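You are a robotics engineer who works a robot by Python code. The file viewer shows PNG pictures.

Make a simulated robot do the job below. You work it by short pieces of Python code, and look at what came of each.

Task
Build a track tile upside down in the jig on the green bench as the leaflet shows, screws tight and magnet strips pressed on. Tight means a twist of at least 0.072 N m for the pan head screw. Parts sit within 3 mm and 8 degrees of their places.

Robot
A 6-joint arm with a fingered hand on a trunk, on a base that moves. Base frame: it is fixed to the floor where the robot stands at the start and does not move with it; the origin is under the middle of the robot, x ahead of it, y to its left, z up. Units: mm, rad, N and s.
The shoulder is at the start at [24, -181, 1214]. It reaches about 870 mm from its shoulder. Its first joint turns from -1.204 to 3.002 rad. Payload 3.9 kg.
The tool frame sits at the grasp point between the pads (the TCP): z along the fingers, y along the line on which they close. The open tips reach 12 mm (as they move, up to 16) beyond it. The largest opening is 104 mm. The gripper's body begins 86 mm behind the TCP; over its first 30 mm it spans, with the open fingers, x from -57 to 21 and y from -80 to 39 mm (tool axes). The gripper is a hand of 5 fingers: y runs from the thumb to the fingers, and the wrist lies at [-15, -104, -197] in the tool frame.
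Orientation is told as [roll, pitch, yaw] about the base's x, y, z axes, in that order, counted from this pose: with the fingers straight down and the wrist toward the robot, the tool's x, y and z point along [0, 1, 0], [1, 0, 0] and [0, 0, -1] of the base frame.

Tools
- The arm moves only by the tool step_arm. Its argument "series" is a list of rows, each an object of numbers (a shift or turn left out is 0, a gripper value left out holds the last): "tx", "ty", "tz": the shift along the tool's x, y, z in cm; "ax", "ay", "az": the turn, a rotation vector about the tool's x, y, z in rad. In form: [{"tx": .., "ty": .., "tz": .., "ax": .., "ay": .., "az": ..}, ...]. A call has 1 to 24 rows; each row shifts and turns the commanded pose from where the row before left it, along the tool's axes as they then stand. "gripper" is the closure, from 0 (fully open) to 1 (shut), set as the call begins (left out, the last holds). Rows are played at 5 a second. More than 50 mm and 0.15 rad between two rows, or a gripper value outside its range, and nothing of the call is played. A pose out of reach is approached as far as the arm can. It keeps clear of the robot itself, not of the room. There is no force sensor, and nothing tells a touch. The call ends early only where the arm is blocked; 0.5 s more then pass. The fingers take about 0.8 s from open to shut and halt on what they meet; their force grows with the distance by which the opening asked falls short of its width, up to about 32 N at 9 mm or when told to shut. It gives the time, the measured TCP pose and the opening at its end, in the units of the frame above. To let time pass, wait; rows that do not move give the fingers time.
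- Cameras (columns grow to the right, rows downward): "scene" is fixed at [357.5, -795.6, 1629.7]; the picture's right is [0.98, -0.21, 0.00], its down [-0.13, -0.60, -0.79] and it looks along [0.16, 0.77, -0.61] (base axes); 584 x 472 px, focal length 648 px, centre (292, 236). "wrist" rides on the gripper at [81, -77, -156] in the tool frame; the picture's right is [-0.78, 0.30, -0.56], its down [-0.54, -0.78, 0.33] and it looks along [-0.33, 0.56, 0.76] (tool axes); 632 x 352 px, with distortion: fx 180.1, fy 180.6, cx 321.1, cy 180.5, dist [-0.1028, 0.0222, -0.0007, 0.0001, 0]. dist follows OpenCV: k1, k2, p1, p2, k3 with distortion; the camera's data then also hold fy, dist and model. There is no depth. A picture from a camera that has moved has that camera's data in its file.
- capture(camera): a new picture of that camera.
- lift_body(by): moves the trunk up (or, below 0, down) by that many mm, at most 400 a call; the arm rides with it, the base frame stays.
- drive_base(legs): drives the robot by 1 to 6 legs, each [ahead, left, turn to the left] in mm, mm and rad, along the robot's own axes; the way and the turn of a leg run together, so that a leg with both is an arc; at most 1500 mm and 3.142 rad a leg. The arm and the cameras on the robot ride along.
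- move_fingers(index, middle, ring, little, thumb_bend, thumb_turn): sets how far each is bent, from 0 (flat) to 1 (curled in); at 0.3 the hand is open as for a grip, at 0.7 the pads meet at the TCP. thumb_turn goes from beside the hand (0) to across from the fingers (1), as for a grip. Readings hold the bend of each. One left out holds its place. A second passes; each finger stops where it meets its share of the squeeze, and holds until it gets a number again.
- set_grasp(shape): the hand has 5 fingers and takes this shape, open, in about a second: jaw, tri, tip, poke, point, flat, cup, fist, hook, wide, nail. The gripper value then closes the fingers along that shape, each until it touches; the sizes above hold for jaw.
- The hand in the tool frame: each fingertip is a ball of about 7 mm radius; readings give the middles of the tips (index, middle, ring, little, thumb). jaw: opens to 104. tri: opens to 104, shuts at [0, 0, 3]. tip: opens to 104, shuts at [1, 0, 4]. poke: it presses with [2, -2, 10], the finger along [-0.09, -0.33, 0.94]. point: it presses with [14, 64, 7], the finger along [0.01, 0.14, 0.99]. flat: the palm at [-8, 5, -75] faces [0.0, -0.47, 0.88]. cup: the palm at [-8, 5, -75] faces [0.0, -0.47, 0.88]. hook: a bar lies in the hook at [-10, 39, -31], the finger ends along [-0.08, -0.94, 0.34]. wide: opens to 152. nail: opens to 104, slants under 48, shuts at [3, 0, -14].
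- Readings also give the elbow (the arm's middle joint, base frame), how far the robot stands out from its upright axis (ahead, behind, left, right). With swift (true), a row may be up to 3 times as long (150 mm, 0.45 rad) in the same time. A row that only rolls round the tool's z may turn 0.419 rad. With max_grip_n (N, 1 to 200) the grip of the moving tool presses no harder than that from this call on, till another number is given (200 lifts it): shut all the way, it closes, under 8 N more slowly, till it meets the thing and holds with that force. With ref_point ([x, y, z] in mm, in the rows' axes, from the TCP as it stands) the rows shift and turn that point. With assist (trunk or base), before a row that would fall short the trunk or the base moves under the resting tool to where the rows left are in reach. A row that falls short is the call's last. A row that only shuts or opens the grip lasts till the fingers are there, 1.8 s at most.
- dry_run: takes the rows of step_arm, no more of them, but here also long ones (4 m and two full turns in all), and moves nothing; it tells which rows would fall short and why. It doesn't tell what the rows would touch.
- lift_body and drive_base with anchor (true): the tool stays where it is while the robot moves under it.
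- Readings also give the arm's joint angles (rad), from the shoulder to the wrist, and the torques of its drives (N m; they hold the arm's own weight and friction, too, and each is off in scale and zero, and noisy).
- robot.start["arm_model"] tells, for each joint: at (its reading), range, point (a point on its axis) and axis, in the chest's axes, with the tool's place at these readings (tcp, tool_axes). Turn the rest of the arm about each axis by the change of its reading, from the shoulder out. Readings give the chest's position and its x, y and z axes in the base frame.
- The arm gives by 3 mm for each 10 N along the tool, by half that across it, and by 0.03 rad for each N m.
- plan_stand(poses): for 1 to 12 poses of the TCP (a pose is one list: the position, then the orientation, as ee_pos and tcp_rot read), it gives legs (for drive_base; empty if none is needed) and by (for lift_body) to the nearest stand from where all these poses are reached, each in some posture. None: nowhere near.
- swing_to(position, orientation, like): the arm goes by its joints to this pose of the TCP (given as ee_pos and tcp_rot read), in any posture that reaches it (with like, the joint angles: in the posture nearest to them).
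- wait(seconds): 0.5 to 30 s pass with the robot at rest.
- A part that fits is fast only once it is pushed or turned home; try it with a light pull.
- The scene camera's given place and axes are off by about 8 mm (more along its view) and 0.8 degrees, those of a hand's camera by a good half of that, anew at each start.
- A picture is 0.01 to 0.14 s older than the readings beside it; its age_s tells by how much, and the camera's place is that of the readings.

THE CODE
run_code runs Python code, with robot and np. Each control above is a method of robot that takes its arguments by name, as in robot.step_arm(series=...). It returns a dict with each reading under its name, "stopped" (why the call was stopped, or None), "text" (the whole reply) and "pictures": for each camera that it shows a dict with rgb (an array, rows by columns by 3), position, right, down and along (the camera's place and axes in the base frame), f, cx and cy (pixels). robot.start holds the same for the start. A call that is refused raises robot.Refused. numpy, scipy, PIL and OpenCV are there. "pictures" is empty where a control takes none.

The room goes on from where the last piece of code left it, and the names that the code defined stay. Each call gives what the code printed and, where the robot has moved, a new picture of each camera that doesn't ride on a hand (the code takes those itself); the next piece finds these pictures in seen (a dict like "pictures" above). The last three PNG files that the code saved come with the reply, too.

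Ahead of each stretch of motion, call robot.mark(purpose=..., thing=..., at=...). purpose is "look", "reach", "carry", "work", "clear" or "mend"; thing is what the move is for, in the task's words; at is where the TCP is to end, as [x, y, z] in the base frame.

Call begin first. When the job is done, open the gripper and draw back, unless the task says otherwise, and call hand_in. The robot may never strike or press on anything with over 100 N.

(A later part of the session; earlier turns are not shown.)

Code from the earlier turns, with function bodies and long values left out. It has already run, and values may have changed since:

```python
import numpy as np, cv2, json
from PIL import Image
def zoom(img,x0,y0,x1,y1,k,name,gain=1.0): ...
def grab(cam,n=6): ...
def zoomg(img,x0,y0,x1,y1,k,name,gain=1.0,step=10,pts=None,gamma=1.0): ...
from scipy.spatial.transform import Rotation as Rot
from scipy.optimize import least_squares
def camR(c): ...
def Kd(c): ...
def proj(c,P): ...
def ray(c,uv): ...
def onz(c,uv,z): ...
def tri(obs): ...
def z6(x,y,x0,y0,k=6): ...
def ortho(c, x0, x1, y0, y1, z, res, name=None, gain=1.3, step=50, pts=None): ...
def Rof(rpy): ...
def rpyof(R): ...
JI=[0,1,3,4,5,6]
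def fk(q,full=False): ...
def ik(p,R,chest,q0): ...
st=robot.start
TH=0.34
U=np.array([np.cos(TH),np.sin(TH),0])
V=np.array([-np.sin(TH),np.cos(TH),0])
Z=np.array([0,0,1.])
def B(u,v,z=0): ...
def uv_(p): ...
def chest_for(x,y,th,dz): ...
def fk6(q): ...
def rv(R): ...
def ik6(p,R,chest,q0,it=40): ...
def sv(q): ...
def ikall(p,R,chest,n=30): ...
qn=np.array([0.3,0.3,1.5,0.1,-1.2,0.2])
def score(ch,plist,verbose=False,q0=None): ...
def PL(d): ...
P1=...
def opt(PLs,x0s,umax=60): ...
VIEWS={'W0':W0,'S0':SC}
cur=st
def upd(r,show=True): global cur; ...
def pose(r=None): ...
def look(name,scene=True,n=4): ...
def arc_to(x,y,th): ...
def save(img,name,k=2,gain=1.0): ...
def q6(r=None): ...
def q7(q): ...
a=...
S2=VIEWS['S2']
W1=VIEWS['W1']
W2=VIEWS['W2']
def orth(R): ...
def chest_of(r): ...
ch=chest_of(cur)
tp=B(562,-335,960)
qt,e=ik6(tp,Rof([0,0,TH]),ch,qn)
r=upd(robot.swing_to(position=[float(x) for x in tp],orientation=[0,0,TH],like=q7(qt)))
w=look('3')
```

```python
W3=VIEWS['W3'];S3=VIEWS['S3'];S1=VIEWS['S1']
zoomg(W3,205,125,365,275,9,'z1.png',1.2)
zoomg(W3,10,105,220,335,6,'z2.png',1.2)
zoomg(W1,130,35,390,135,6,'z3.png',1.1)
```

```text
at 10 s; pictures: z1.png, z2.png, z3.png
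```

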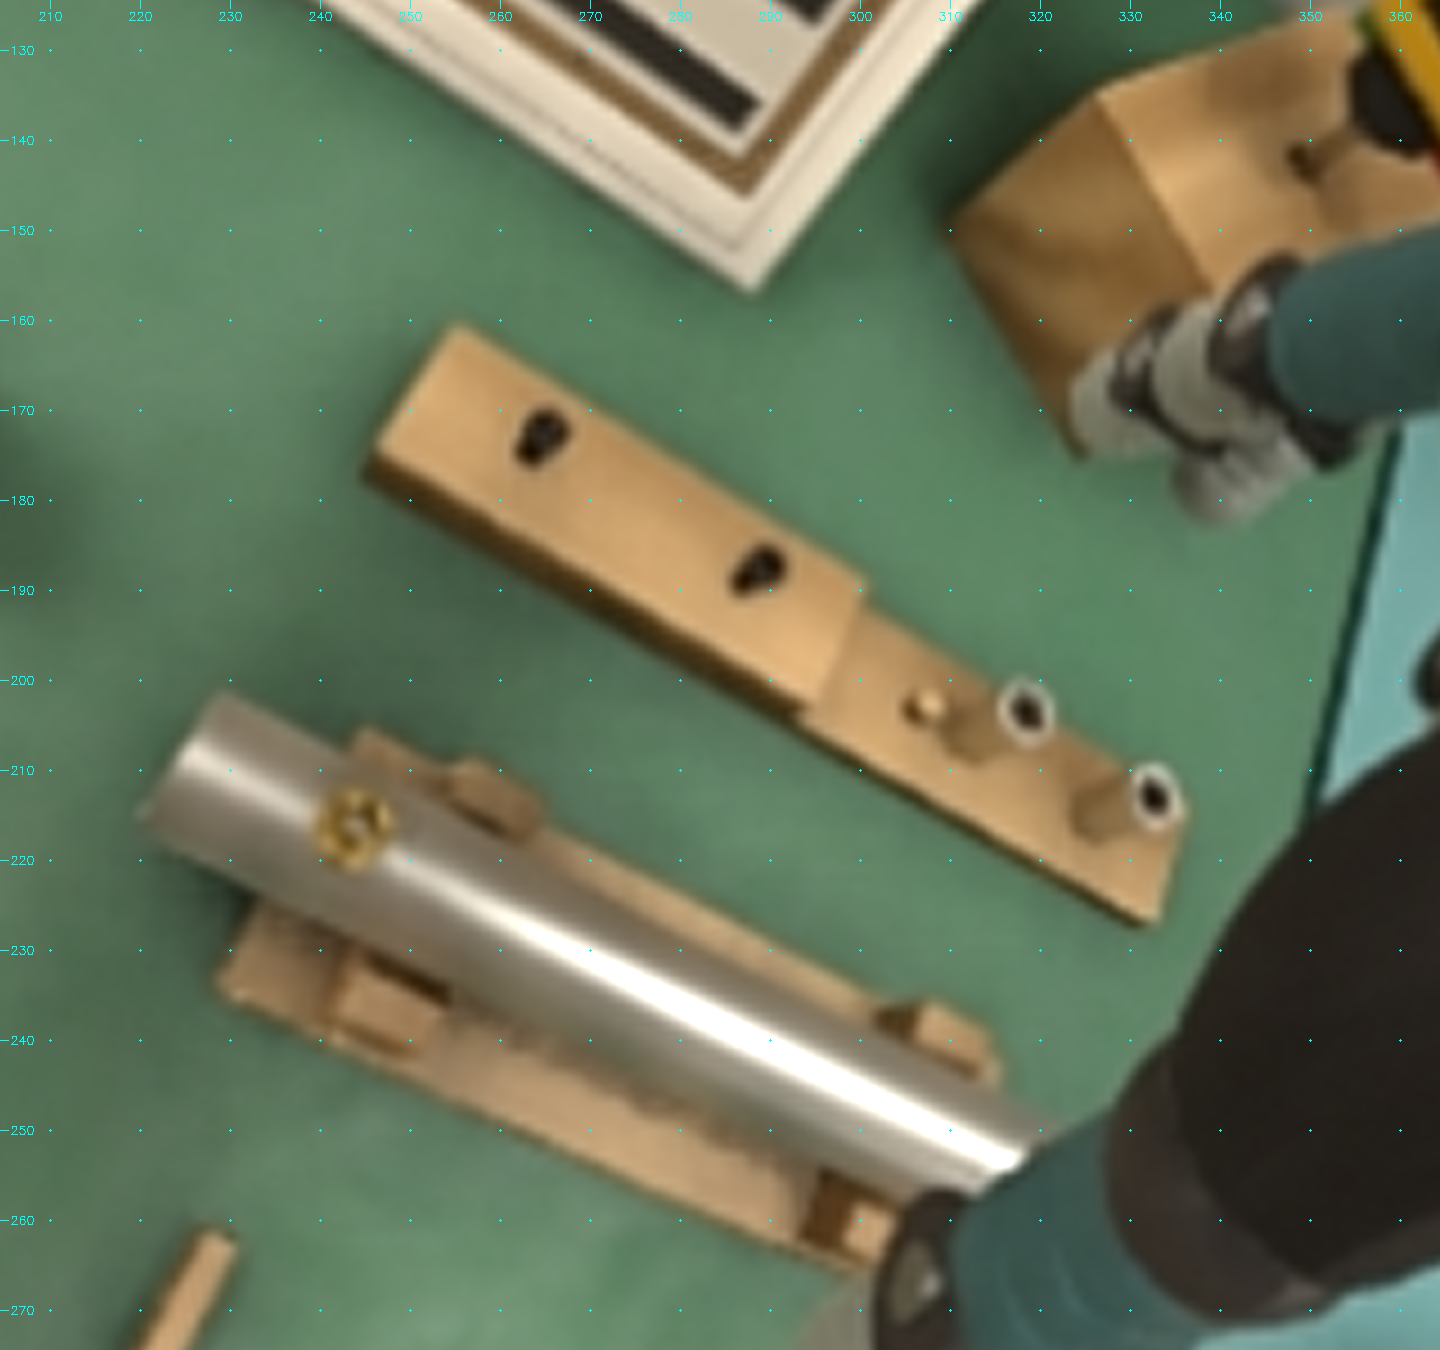

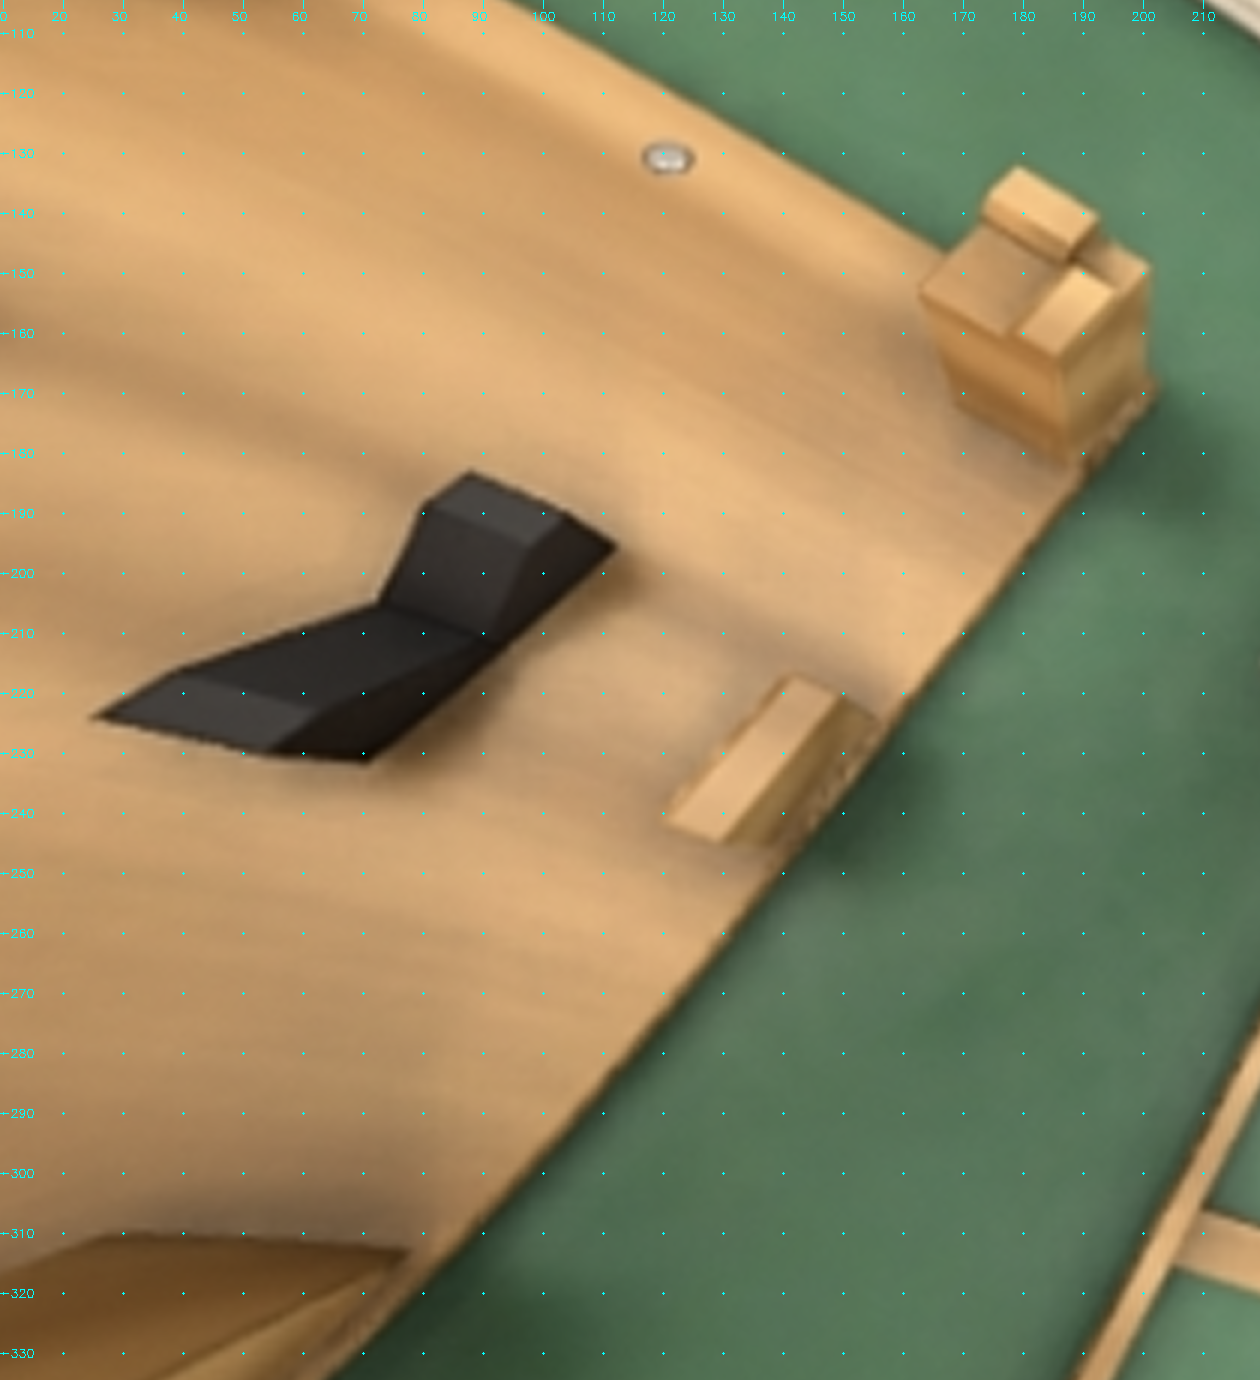

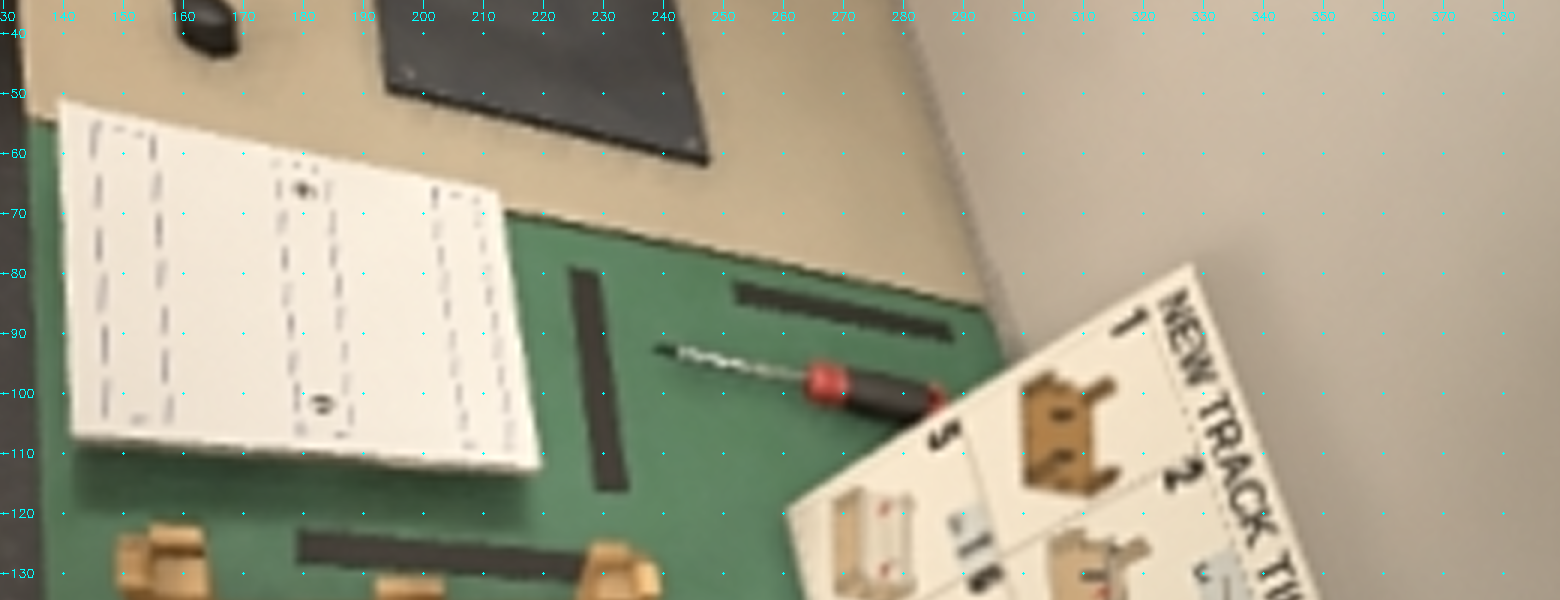

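```python
zoomg(S1,110,130,350,270,6,'z1.png',1.2)
zoomg(W3,290,0,440,180,7,'z2.png',1.2)
zoomg(W2,130,50,360,300,5,'z3.png',1.1)
```

```text
at 10 s; pictures: z1.png, z2.png, z3.png
```

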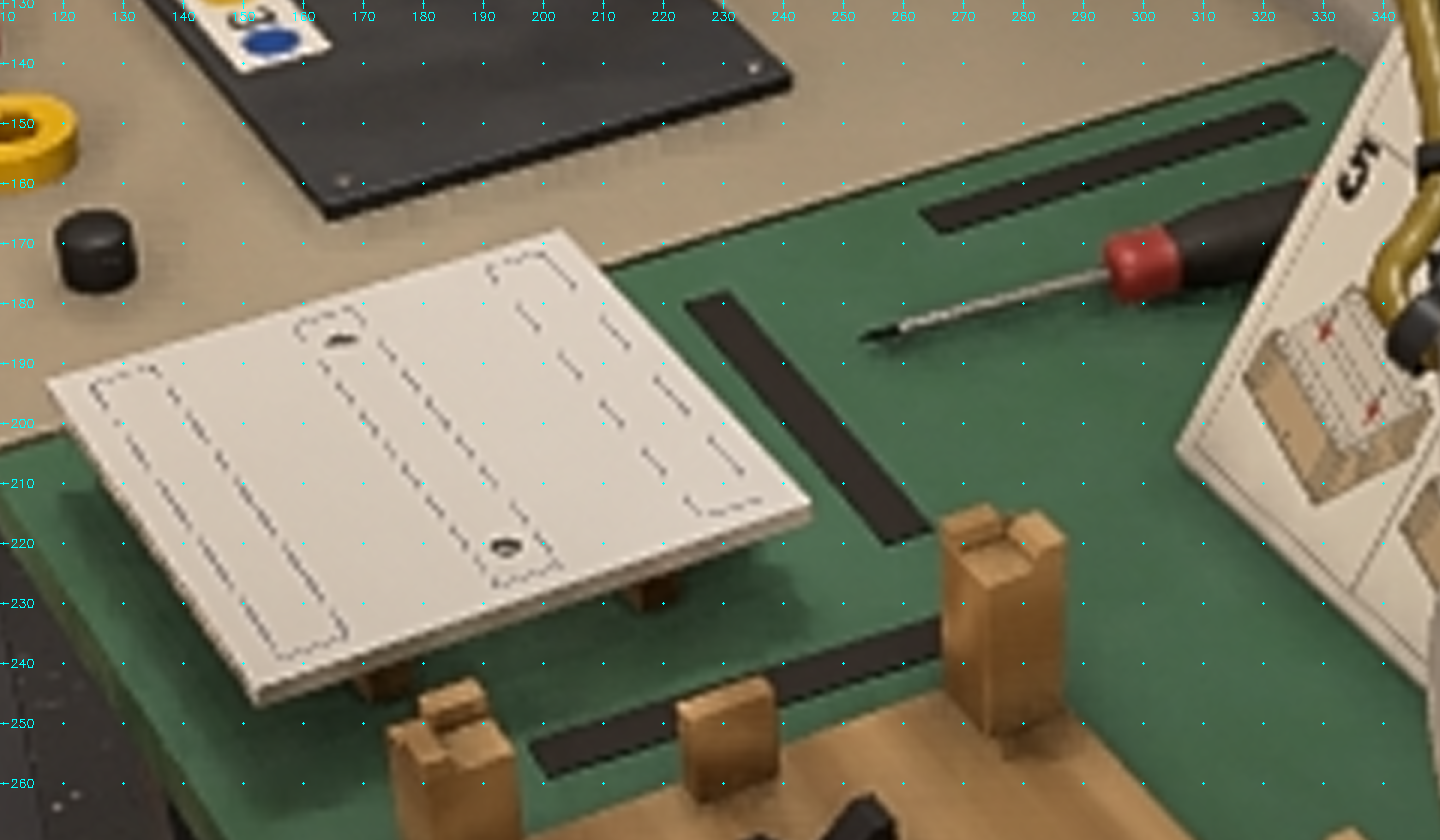

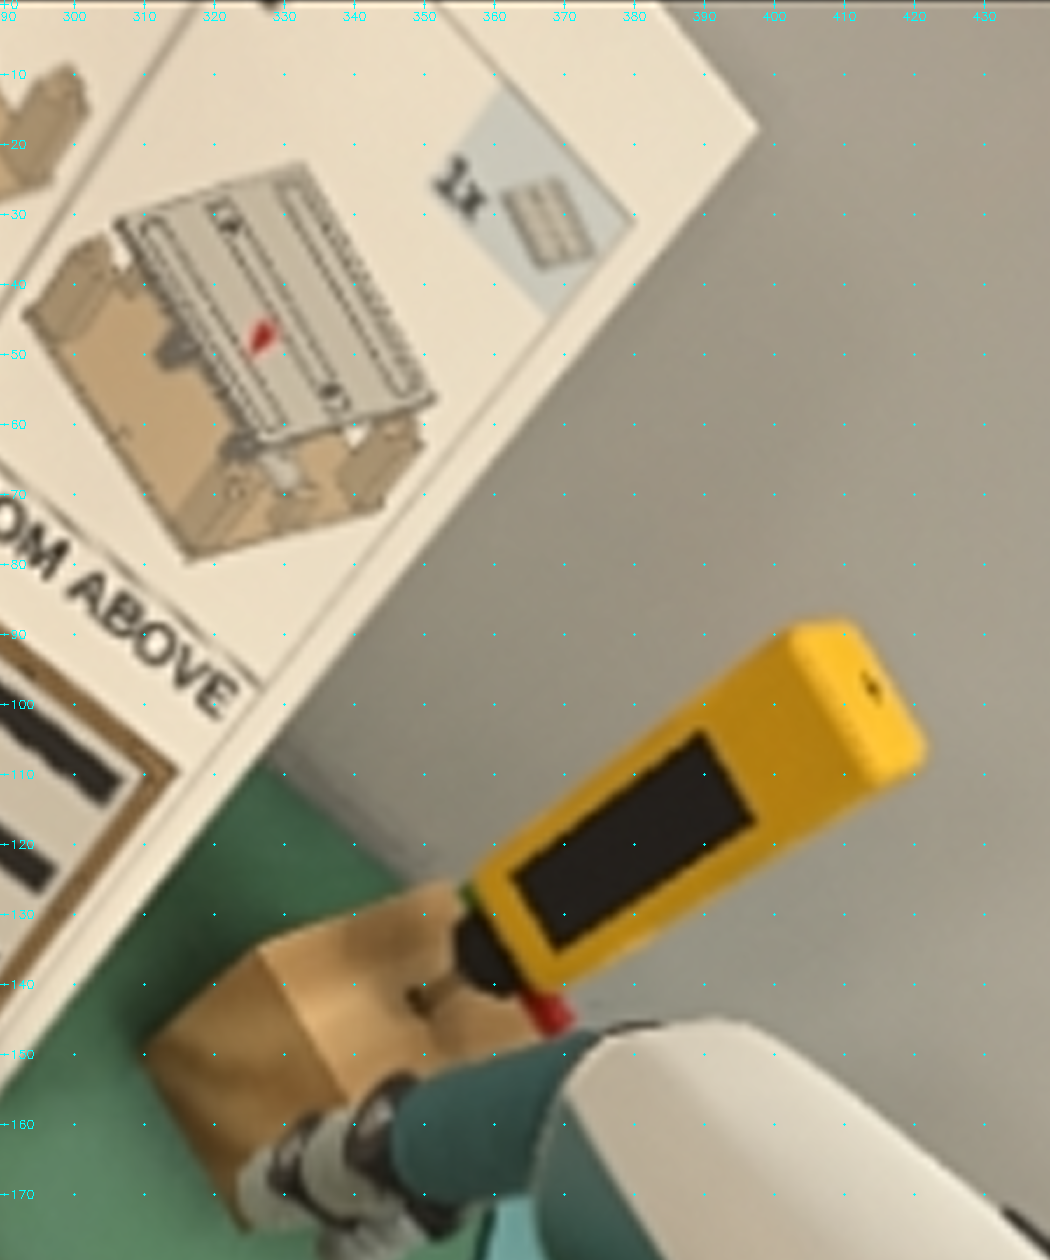

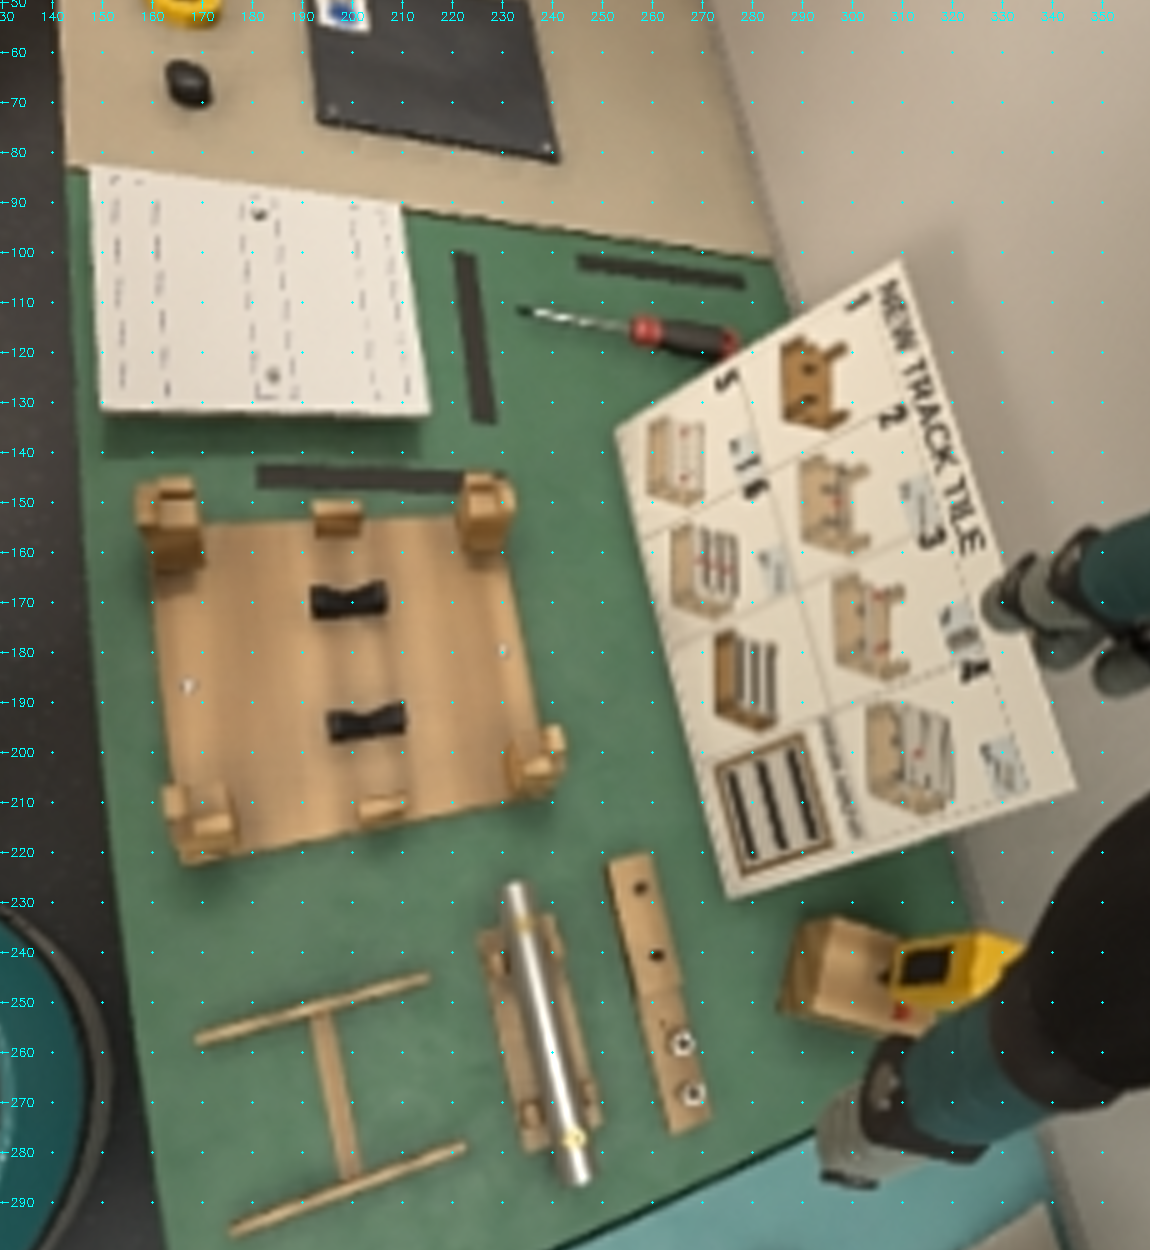

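```python
def zp(x0,y0,k): return lambda x,y:(x0+x/k-0.5,y0+y/k-0.5)
OBS={}
def add(view,d):
    for k,v in d.items(): OBS.setdefault(k,{})[view]=np.array(v,float)
a=zp(165,205,8);b=zp(250,300,7);c=zp(450,220,10);d=zp(110,130,6)
add('S',{'jsF':a(349,854),'jsB':a(1112,553),'scrL':b(1001,147),'scrR':b(1130,278),'spL':b(1317,443),'spR':b(1420,553),
 'nutL':b(732,248),'nutR':b(1117,672),'drv':c(855,213),'hole':c(625,945),'blkBL':c(265,797),'blkFL':c(353,1098),'blkFR':c(1003,1106),
 'rkFL':b(885,143),'rkBL':b(985,93),'rkBR':b(1243,356),'rkFR':b(1147,406),'rkFR2':b(1427,733),'phL':d(341,341),'phR':d(506,548),
 'plFL':d(47,383),'plBL':d(562,229),'plBR':d(811,502),'plFR':d(259,689),'sdtip':d(862,340),'knob':d(97,250),'bsL':d(344,181),'bsR':d(754,68),
 'H1':b(543,482),'H2':b(65,709),'H3':b(828,824),'H4':b(325,1097),'peg':b(1262,457)})
a=zp(120,0,10);b=zp(0,20,7)
add('W0',{'jsB':b(349,286),'scrL':a(443,828),'scrR':a(622,897),'spL':a(838,965),'spR':a(950,1008),'nutL':a(335,997),'nutR':a(863,1180),'drv':a(1065,173),'hole':a(985,603),
 'blkBL':a(787,575),'blkFL':a(943,718),'blkFR':a(1163,635),'rkFL':a(333,855),'rkBL':a(375,787),'rkBR':a(722,915),'rkFR':a(693,985),'rkFR2':a(1005,1118),
 'H1':b(1073,737),'H2':b(943,1003),'H3':b(1363,822),'H4':b(1273,1078)})
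a=zp(130,110,7);b=zp(130,35,6)
add('W1',{'jsF':a(226,441),'jsB':a(744,402),'scrL':a(968,789),'scrR':a(998,898),'spL':a(1041,1040),'spR':a(1061,1125),'nutL':a(786,846),'nutR':a(870,1201),
 'rkFL':a(916,746),'rkBL':a(982,732),'rkBR':a(1035,945),'rkFR2':a(1026,1191),'H1':a(620,933),'H2':a(237,1037),'H3':a(684,1217),'H4':a(290,1370),
 'phL':b(303,190),'phR':b(323,404),'plFL':b(59,100),'plBL':b(497,191),'plBR':b(542,466),'plFR':b(72,434),'sdtip':b(653,350),'bsL':b(409,74),'bsR':b(690,143)})
a=zp(130,50,5)
add('W2',{'jsF':a(188,686),'jsB':a(504,650),'scrL':a(641,888),'scrR':a(657,955),'spL':a(683,1043),'spR':a(694,1093),'nutR':a(574,1139),'phL':a(260,214),'phR':a(273,376),
 'plFL':a(89,165),'plBL':a(400,204),'plBR':a(431,412),'plFR':a(101,408),'sdtip':a(517,311),'bsL':a(331,110),'bsR':a(547,147),'H1':a(424,979),'H2':a(199,1039),'H3':a(461,1147),'H4':a(235,1229)})
a=zp(205,125,9);b=zp(10,105,6);c=zp(290,0,7)
add('W3',{'jsB':b(668,158),'scrL':a(546,432),'scrR':a(764,567),'spL':a(1026,711),'spR':a(1154,796),'nutL':a(353,828),'drv':c(872,688),'hole':a(1302,160),'blkBL':a(1097,95),
 'rkFL':a(375,448),'rkBL':a(456,323),'rkBR':a(869,580),'rkFR':a(818,705),'rkFR2':a(1155,922),'H1':a(217,1243),'peg':a(929,703)})
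CAL={'w':np.zeros(6),'s':np.zeros(6),'dv':{}}
def corr(c,x,dv=None):
    R=camR(c);d=dict(c);p=c['position']+R@x[:3];R2=R@Rot.from_rotvec(x[3:6]).as_matrix()
    if dv is not None:
        t=c['tcp'][0];Rd=Rot.from_rotvec(dv[3:]).as_matrix();p=t+dv[:3]+Rd@(p-t);R2=Rd@R2
    d['position']=p;d['right'],d['down'],d['along']=R2.T;return d
def cam(name,cal=None):
    cal=CAL if cal is None else cal
    if name[0]=='S': return corr(VIEWS['S0' if name=='S' else name],cal['s'])
    return corr(VIEWS[name],cal['w'],cal['dv'].get(name))
PTS={}
def BA(sig={},verbose=True,extra=None):
    from scipy.sparse import lil_matrix
    names=[k for k in OBS if len(OBS[k])>=2]
    vs=sorted({v for k in names for v in OBS[k]});wv=[v for v in vs if v[0]=='W']
    P0=np.array([PTS[k] if k in PTS else tri([(cam(v),uv) for v,uv in OBS[k].items()])[0] for k in names])
    x0=np.r_[CAL['w'],CAL['s'],np.concatenate([CAL['dv'].get(v,np.zeros(6)) for v in wv]),P0.ravel()]
    n0=12+6*len(wv)
    idx={v:[i for i,k in enumerate(names) if v in OBS[k]] for v in vs}
    uvs={v:np.array([OBS[names[i]][v] for i in idx[v]]) for v in vs}
    sg={v:np.array([sig.get(names[i],0.15 if names[i][0]=='#' else 0.35) for i in idx[v]])[:,None] for v in vs}
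    def unp(x): return {'w':x[:6],'s':x[6:12],'dv':{v:x[12+6*i:18+6*i] for i,v in enumerate(wv)}},x[n0:].reshape(-1,3)
    def f(x):
        cal,P=unp(x);r=[]
        for v in vs: r.append(((proj(cam(v,cal),P[idx[v]])-uvs[v])/sg[v]).ravel())
        r.append(cal['w']/np.r_[[3]*3,[0.006]*3]);r.append(cal['s']/np.r_[6,6,10,[0.012]*3])
        for v in wv: r.append(cal['dv'][v]/np.r_[[0.4]*3,[0.0012]*3])
        if extra: r.append(extra(cal,dict(zip(names,P))))
        return np.concatenate(r)
    m=len(f(x0));J=lil_matrix((m,len(x0)));o=0
    for v in vs:
        for i in idx[v]:
            J[o:o+2,n0+3*i:n0+3*i+3]=1
            if v[0]=='S':J[o:o+2,6:12]=1
            else: J[o:o+2,:6]=1;j=12+6*wv.index(v);J[o:o+2,j:j+6]=1
            o+=2
    for i in range(n0):J[o+i,i]=1
    if extra: J[o+n0:,:12]=1
    from scipy.optimize._numdiff import approx_derivative,group_columns
    J=J.tocsr();g=group_columns(J);x=x0.copy()
    for it in range(8):
        r=f(x);Jm=approx_derivative(f,x,method='2-point',abs_step=1e-5,sparsity=(J,g)).toarray()
        w=np.ones(m);w[:o]=1/np.sqrt(1+(r[:o]/2)**2) if it>1 else 1
        Hh=(Jm*w[:,None]**2).T@Jm;dx=np.linalg.solve(Hh+1e-9*np.eye(len(x)),-(Jm*w[:,None]**2).T@r);x+=dx
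    cal,P=unp(x);CAL['w']=cal['w'];CAL['s']=cal['s'];CAL['dv'].update(cal['dv']);PTS.update(dict(zip(names,P)))
    sd=np.sqrt(np.diag(np.linalg.inv(Hh)))
    if verbose:
        print('w',CAL['w'][:3],CAL['w'][3:]*1000,'sd',sd[:3],sd[3:6]*1000);print('s',CAL['s'][:3],CAL['s'][3:]*1000,'sd',sd[6:9],sd[9:12]*1000)
        for v in vs:
            e=proj(cam(v),P[idx[v]])-uvs[v];print(v,len(e),'rms',round(np.sqrt((e**2).mean()),2),[(names[i],ee.round(1)) for i,ee in zip(idx[v],e) if np.abs(ee).max()>0.9],(CAL['dv'][v]*[1,1,1,1e3,1e3,1e3]) if v[0]=='W' else '')
    return {k:sd[n0+3*i:n0+3*i+3] for i,k in enumerate(names)}
sd=BA()
for k in sd: print(k,PTS[k].round(1),uv_(PTS[k]).round(1),sd[k])
```

```text
w [ 1.23 -0.91  2.41] [-3.82  0.46  3.74] sd [1.96 1.38 2.29] [2.58 1.85 2.52]
s [ 3.14 -6.46  7.53] [ -3.54  -4.2  -19.48] sd [2.61 3.5  2.45] [2.84 2.58 3.45]
S 32 rms 0.12 [] 
W0 21 rms 0.17 [] [-0.06 -0.09  0.03  0.11  0.47 -0.43]
W1 25 rms 0.17 [] [-0.15 -0.15 -0.25 -0.84 -0.03 -0.24]
W2 20 rms 0.2 [] [ 0.1   0.17  0.07  0.97 -0.28  0.38]
W3 16 rms 0.12 [] [ 0.09  0.04  0.13  0.21 -0.06  0.06]
jsF [383.8  53.4 811.6] [379.6 -77.7 811.6] [1.05 1.5  3.6 ]
jsB [571.5 121.3 812.7] [579.3 -76.3 812.7] [1.16 1.78 3.64]
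scrL [691.8 -47.6 833.4] [ 636.3 -275.5  833.4] [1.2  1.44 3.25]
scrR [709.  -94.2 832.9] [ 637.  -325.3  832.9] [1.18 1.47 3.19]
spL [ 732.5 -153.6  836.5] [ 639.3 -389.1  836.5] [1.17 1.52 3.14]
spR [ 743.5 -188.   836.7] [ 638.3 -425.2  836.7] [1.19 1.55 3.12]
nutL [613.3 -80.8 847.4] [ 551.2 -280.7  847.4] [1.01 1.27 3.15]
nutR [ 662.4 -213.8  845.9] [ 553.2 -422.4  845.9] [1.15 1.41 3.18]
drv [ 873.5 -108.4 1030.4] [ 787.4 -393.5 1030.4] [1.45 2.01 3.03]
hole [ 875.2 -105.3  873.5] [ 789.9 -391.1  873.5] [1.55 1.96 3.25]
blkBL [829.9 -62.3 873.8] [ 761.6 -335.5  873.8] [1.53 1.86 3.25]
blkFL [ 815.8 -130.2  873.9] [ 725.7 -394.9  873.9] [2.24 2.82 4.18]
blkFR [ 920.  -149.1  872.1] [ 817.6 -447.4  872.1] [2.79 3.02 4.36]
rkFL [668.9 -29.6 821.2] [ 620.7 -250.9  821.2] [1.2  1.43 3.32]
rkBL [698.2 -18.8 822.4] [ 651.9 -250.5  822.4] [1.29 1.51 3.36]
rkBR [ 732.6 -112.3  821.5] [ 653.2 -350.1  821.5] [1.24 1.54 3.23]
rkFR [ 704.3 -123.4  821.2] [ 622.9 -351.2  821.2] [1.17 1.5  3.18]
rkFR2 [ 738.3 -216.8  811.3] [ 623.7 -450.5  811.3] [1.21 1.57 3.14]
phL [328.4 409.5 851.5] [446.2 276.6 851.5] [2.04 3.93 4.66]
phR [377.5 274.3 851.6] [447.4 132.7 851.6] [1.58 2.75 4.15]
plFL [225.5 399.9 852. ] [345.9 301.8 852. ] [2.19 3.31 4.36]
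plBL [412.9 467.6 853.8] [545.2 303.1 853.8] [2.1  5.2  5.25]
plBR [481.8 284.  850.3] [548.9 107.  850.3] [1.57 3.15 4.34]
plFR [294.3 212.  852.2] [348.2 101.7 852.2] [1.51 2.13 3.88]
sdtip [520.5 436.  812.5] [636.1 237.4 812.5] [1.95 5.33 5.6 ]
bsL [333.2 578.  816.5] [506.9 433.8 816.5] [2.56 6.39 5.87]
bsR [504.8 641.8 815.9] [689.9 436.7 815.9] [2.49 9.52 7.48]
H1 [ 560.8 -116.8  816.4] [ 489.8 -297.1  816.4] [0.91 1.15 3.12]
H2 [ 442.8 -160.6  816.9] [ 363.9 -299.1  816.9] [0.89 1.04 3.2 ]
H3 [ 598.6 -220.4  817.4] [ 490.9 -407.4  817.4] [1.09 1.29 3.19]
H4 [ 480.6 -263.7  814.1] [ 365.2 -408.9  814.1] [1.   1.1  3.15]
peg [ 726.7 -140.8  818.4] [ 638.2 -375.1  818.4] [1.22 1.57 3.19]
at 10 s; pictures: none, as the robot has not moved
```

```python
def sphere_outline(c,P,r,n=40):
    v=P-c['position'];d=np.linalg.norm(v);v/=d;e1=np.cross(v,[0.3,0.5,0.8]);e1/=np.linalg.norm(e1);e2=np.cross(v,e1)
    t=np.linspace(0,2*np.pi,n);rr=r*np.sqrt(1-(r/d)**2)
    return proj(c,P-v*r*r/d+rr*(np.outer(np.cos(t),e1)+np.outer(np.sin(t),e2)))
def over(c,x0,y0,x1,y1,k,name,lines=(),pts=None,gain=1.2,gamma=1.0,step=10):
    im=zoomg(c,x0,y0,x1,y1,k,None,gain,step,pts,gamma)
    for L in lines:
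        Q=((np.asarray(L)-[x0,y0]+0.5)*k*16).round().astype(np.int32)
        cv2.polylines(im,[Q],False,(255,0,255),1,cv2.LINE_AA,4)
    if name: Image.fromarray(im).save(name)
    return im
def tipsW(name):
    v=VIEWS[name];p,R=v['tcp'];rd=v.get('read',st)
    return p+np.array(rd['fingertips'])@R.T
c=cam('W3');T=tipsW('W3')
over(c,280,150,370,300,10,'z1.png',[sphere_outline(c,t,7) for t in T],gain=1.4)
c=cam('S');T=tipsW('W0')
over(c,140,380,370,470,7,'z2.png',[sphere_outline(c,t,7) for t in T],gain=1.6)
c=cam('W0');T=tipsW('W0')
over(c,280,150,370,300,10,'z3.png',[sphere_outline(c,t,7) for t in T],gain=1.4)
```

```text
at 10 s; pictures: z1.png, z2.png, z3.png
```

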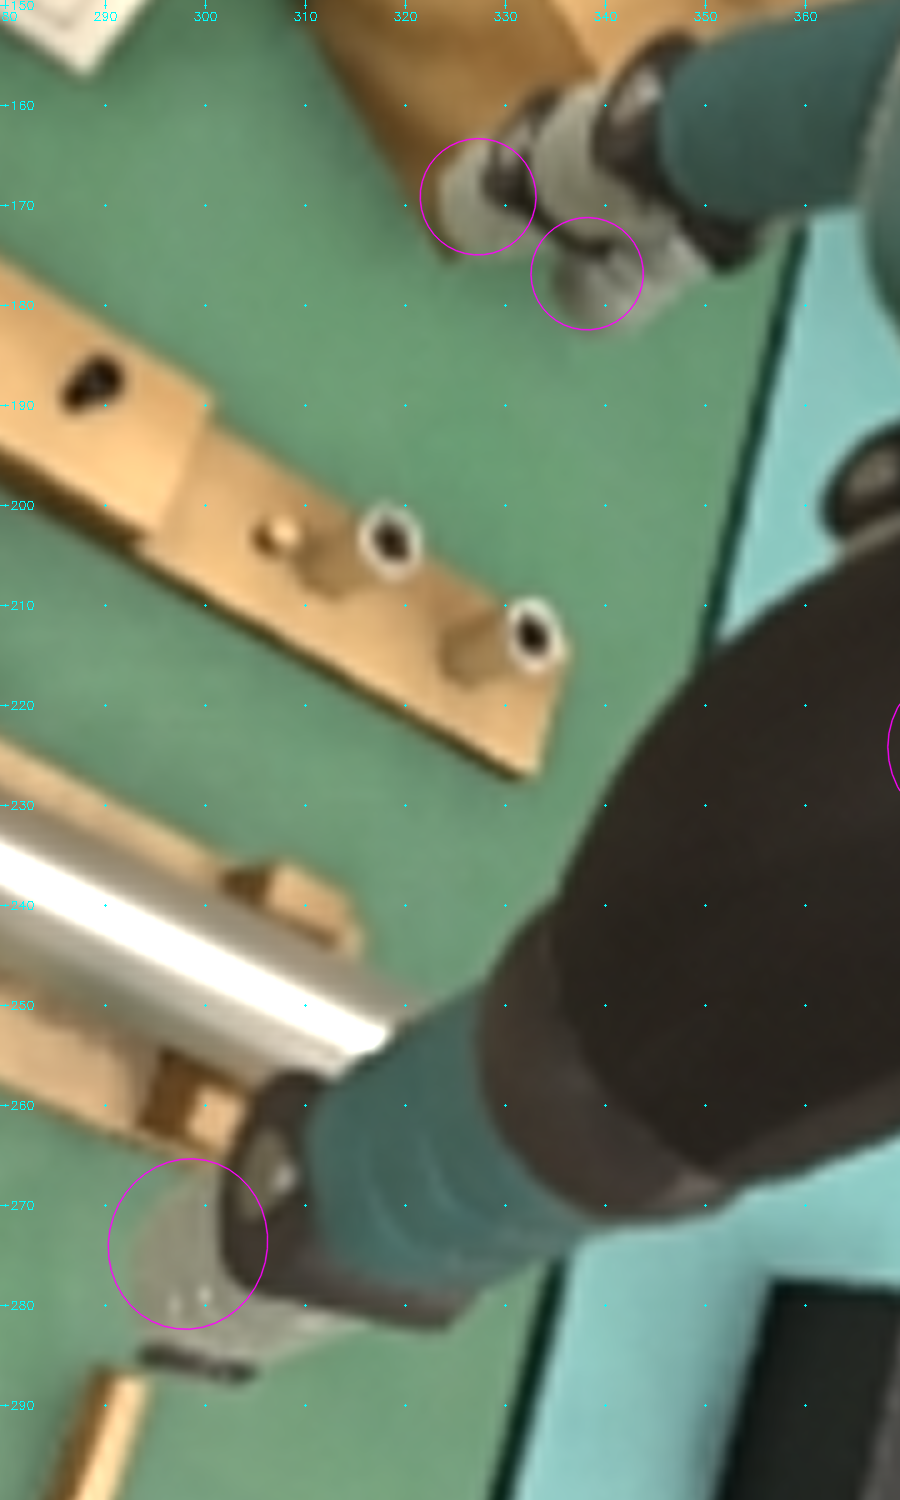

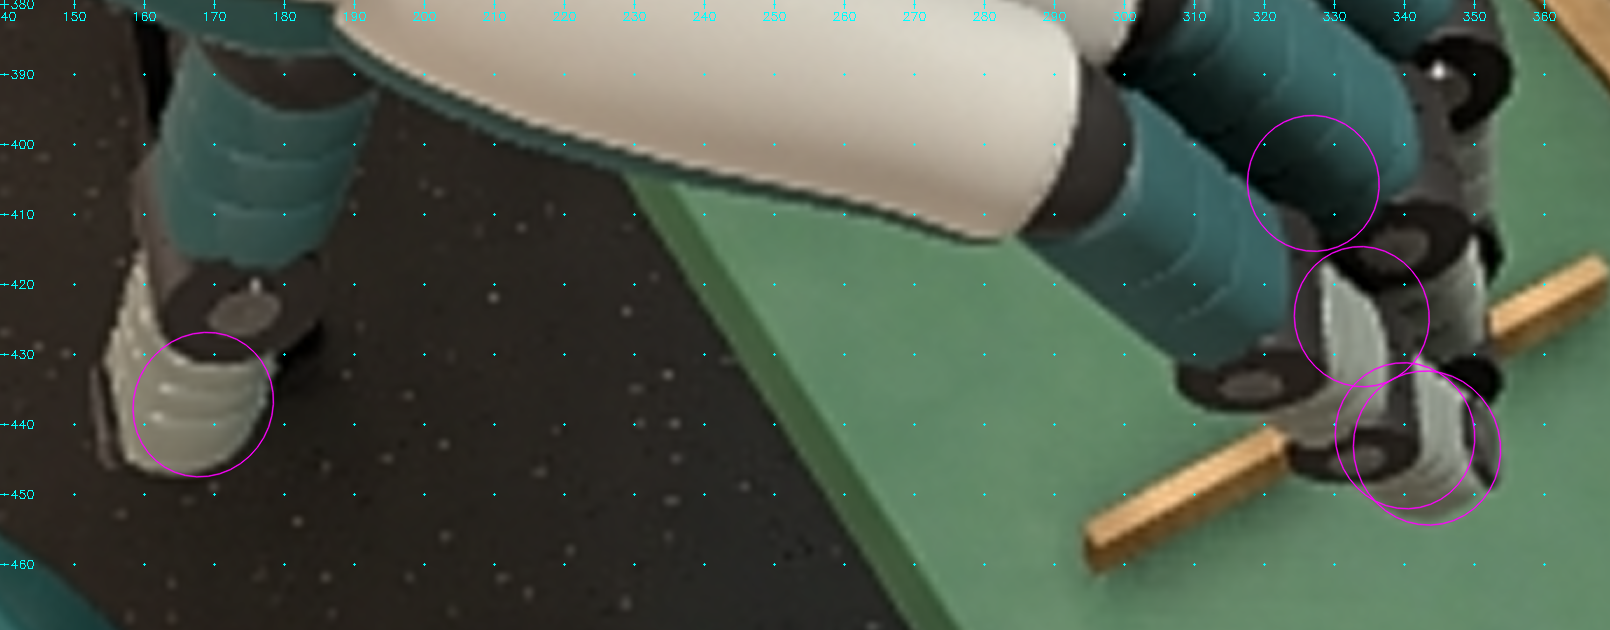

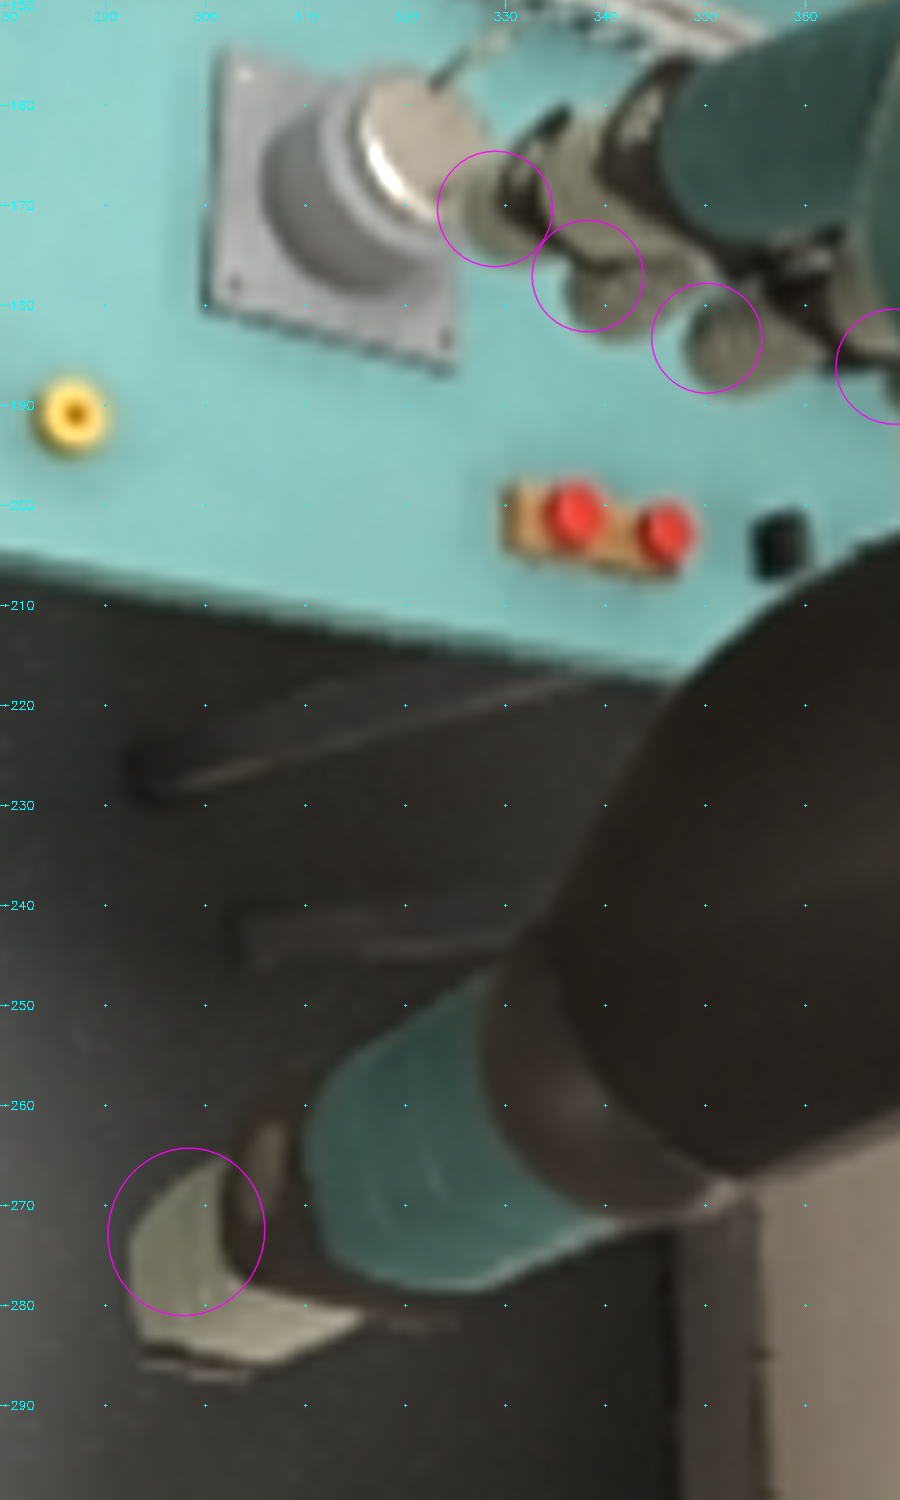

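```python
TIPOBS=[('W3',0,(328.8,169.7),1.3),('W3',1,(340.2,177.6),1.3),('W3',4,(300,275.3),1.6),('S0',4,(167.6,437.2),1.6),('S0',2,(343.3,443),1.6)]
def extra(cal,P):
    r=[]
    for v,i,uv,s in TIPOBS:
        T=tipsW('W0' if v=='S0' else v)[i];r.append((proj(cam(v,cal),T)[0]-uv)/s)
    return np.concatenate(r)
sd=BA(extra=extra)
for k in ['jsF','jsB','nutL','nutR','spL','spR','scrL','scrR','drv','hole','H1','H4','plFL','plBR']: print(k,PTS[k].round(1),uv_(PTS[k]).round(1),sd[k])
from scipy.ndimage import map_coordinates,gaussian_filter1d
def find_edges(c,uv,nrm,rad=2.5,lin=True):
    t=np.arange(-rad-1,rad+1.01,0.1)
    X=uv[:,None,:]+nrm[:,None,:]*t[None,:,None]
    img=np.asarray(c['rgb'],float)
    x0,y0=np.maximum(np.floor(X.reshape(-1,2).min(0)).astype(int)-4,0);x1,y1=np.ceil(X.reshape(-1,2).max(0)).astype(int)+5
    sub=img[y0:y1,x0:x1]
    if sub.size==0: return uv,np.zeros(len(uv))
    prof=np.stack([map_coordinates(sub[...,i],[X[...,1]-y0,X[...,0]-x0],order=3,mode='nearest') for i in range(3)],-1)
    g=gaussian_filter1d(prof,4,axis=1,order=1)*10;g=np.sqrt((g**2).sum(-1));g[:,:10]=0;g[:,-10:]=0
    k=(g*np.exp(-t**2/(2*(rad*1.2)**2))).argmax(1)
    for _ in range(8):
        ii=np.arange(len(k));k=np.clip(k,1,len(t)-2);k=k+(g[ii,k+1]>g[ii,k]).astype(int)-(g[ii,k-1]>g[ii,k]).astype(int)
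    s=g[np.arange(len(k)),np.clip(k,0,len(t)-1)];s[(k<=11)|(k>=len(t)-12)]=0
    H,Wd=img.shape[:2];s[(uv[:,0]<3)|(uv[:,1]<3)|(uv[:,0]>Wd-4)|(uv[:,1]>H-4)]=0
    return uv+nrm*t[np.clip(k,0,len(t)-1)][:,None],s
def curve_px(c,C):
    uv=proj(c,C);tg=np.gradient(uv,axis=0);tg/=np.linalg.norm(tg,axis=1)[:,None]+1e-9
    return uv,np.c_[-tg[:,1],tg[:,0]]
def edgefit(model,x0,views,rads=(3,2,1.5),prior=None,thr=6,verbose=True):
    # model(x,view,cam)->list of 3D polylines
    x=np.array(x0,float);cs={v:cam(v) for v in views}
    for rad in rads:
        data=[]
        for v in views:
            for j,C in enumerate(model(x,v,cs[v])):
                uv,n=curve_px(cs[v],C);e,s=find_edges(cs[v],uv,n,rad);data.append((v,j,e,n,s>thr))
        def f(x):
            M={v:model(x,v,cs[v]) for v in views}
            r=[((proj(cs[v],M[v][j])-e)*n).sum(1)[ok]/0.3 for v,j,e,n,ok in data]
            if prior is not None: r.append((x-np.array(x0))/np.array(prior))
            return np.concatenate(r)
        s=least_squares(f,x,loss='soft_l1',x_scale='jac');x=s.x
    if verbose:
        M={v:model(x,v,cs[v]) for v in views}
        for v in views:
            print(v,[ '%.2f(%d)'%(np.median(((proj(cs[v],M[v][j])-e)*n).sum(1)[ok]) if ok.any() else np.nan,ok.sum()) for vv,j,e,n,ok in data if vv==v])
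    return x
def seg(a,b,n=10,m=0.0):
    t=np.linspace(m,1-m,n)[:,None];return np.array(a)*(1-t)+np.array(b)*t
def cylsil(c,A,Bp,r,n=12):
    d=(Bp-A)/np.linalg.norm(Bp-A);w=c['position']-A;w-=d*(w@d);D=np.linalg.norm(w);w/=D;e=np.cross(d,w)
    return [seg(A,Bp,n)+r*(w*r/D+s*e*np.sqrt(1-(r/D)**2)) for s in (1,-1)]
def circ(P,ax,r,t0=0,t1=2*np.pi,n=24,ref=None):
    ax=np.array(ax,float)/np.linalg.norm(ax);e1=np.array([1,0.01,0.02] if ref is None else ref,float);e1=e1-ax*(e1@ax);e1/=np.linalg.norm(e1);e2=np.cross(ax,e1)
    t=np.linspace(t0,t1,n);return P+r*(np.outer(np.cos(t),e1)+np.outer(np.sin(t),e2))
def pipe_model(x,v,c):
    u,vv,z,yaw,pit,r,L=x;C=B(u,vv,z);d=V*np.cos(yaw)-U*np.sin(yaw)+Z*pit;d/=np.linalg.norm(d)
    out=cylsil(c,C+d*90,C-d*(45 if v=='W3' else 90),r,30)
    ref=np.array([0,0,1.])
    if v[0]=='S' or v=='W0': out.append(circ(C+d*L/2,d,r,-1,0.6,8,ref))
    else: out.append(circ(C+d*L/2,d,r,-1.0,1.0,8,ref))
    if v[0]=='S': out.append(circ(C-d*L/2,d,r,2,4,8,ref))
    elif v!='W3': out.append(circ(C-d*L/2,d,r,-1,1,8,ref))
    return out
xp=edgefit(pipe_model,[552,-351,833,0.013,0,11,195],['S2','W0','W1','W3']);print(xp.round(3).tolist())
over(cam('S2'),325,310,445,435,10,'z1.png',[proj(cam('S2'),C) for C in pipe_model(xp,'S2',cam('S2'))])
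over(cam('W3'),205,180,345,275,10,'z2.png',[proj(cam('W3'),C) for C in pipe_model(xp,'W3',cam('W3'))])
```

```text
w [-0.89 -1.3   3.45] [-2.99  1.33  2.2 ] sd [1.28 1.01 1.41] [2.1  1.77 1.97]
s [ 3.05 -6.43 10.58] [ -4.15  -4.85 -20.93] sd [1.   0.03 1.28] [1.28 1.14 3.06]
S 32 rms 0.12 [] 
W0 21 rms 0.17 [] [-0.08  0.01  0.05  0.5   0.51 -0.16]
W1 25 rms 0.17 [] [-0.06 -0.06 -0.29 -0.76 -0.43 -0.39]
W2 20 rms 0.21 [] [ 0.12  0.22  0.03  1.02 -0.47  0.26]
W3 16 rms 0.12 [] [-0.1  -0.1   0.16  0.12  0.18  0.07]
jsF [383.5  53.9 810.3] [379.5 -77.  810.3] [0.91 1.46 2.63]
jsB [571.  122.1 811.2] [579.  -75.3 811.2] [0.99 1.67 2.67]
nutL [612.9 -79.6 846.2] [ 551.2 -279.4  846.2] [0.9  0.99 2.01]
nutR [ 662.  -212.5  845. ] [ 553.2 -421.1  845. ] [1.03 1.08 2.02]
spL [ 732.  -152.2  835.5] [ 639.3 -387.6  835.5] [1.07 1.12 1.99]
spR [ 743.1 -186.5  835.7] [ 638.3 -423.6  835.7] [1.08 1.13 1.96]
scrL [691.2 -46.4 832.2] [ 636.2 -274.2  832.2] [1.08 1.14 2.16]
scrR [708.5 -93.  831.9] [ 636.9 -323.9  831.9] [1.07 1.12 2.07]
drv [ 872.7 -106.6 1029. ] [ 787.2 -391.5 1029. ] [1.3  1.51 1.88]
hole [ 874.4 -103.7  872.4] [ 789.7 -389.4  872.4] [1.42 1.51 2.16]
H1 [ 560.6 -115.7  815.2] [ 489.9 -296.   815.2] [0.82 0.89 1.98]
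H4 [ 480.6 -262.6  813.2] [ 365.5 -407.8  813.2] [0.85 0.85 1.96]
plFL [224.8 399.9 850.2] [345.3 302.1 850.2] [1.85 3.23 3.53]
plBR [481.  284.8 848.6] [548.5 108.1 848.6] [1.26 3.05 3.5 ]
S2 ['-0.05(29)', '0.02(30)', '-0.14(7)', '0.13(8)']
W0 ['-0.09(30)', '0.35(30)', '0.17(8)', '0.51(8)']
W1 ['-0.76(28)', '0.25(29)', '-0.05(8)', '0.10(8)']
W3 ['0.78(19)', '-0.33(30)', '-0.19(8)']
[547.538, -351.122, 832.618, 0.016, 0.005, 8.999, 200.241]
at 10 s; pictures: z1.png, z2.png
```

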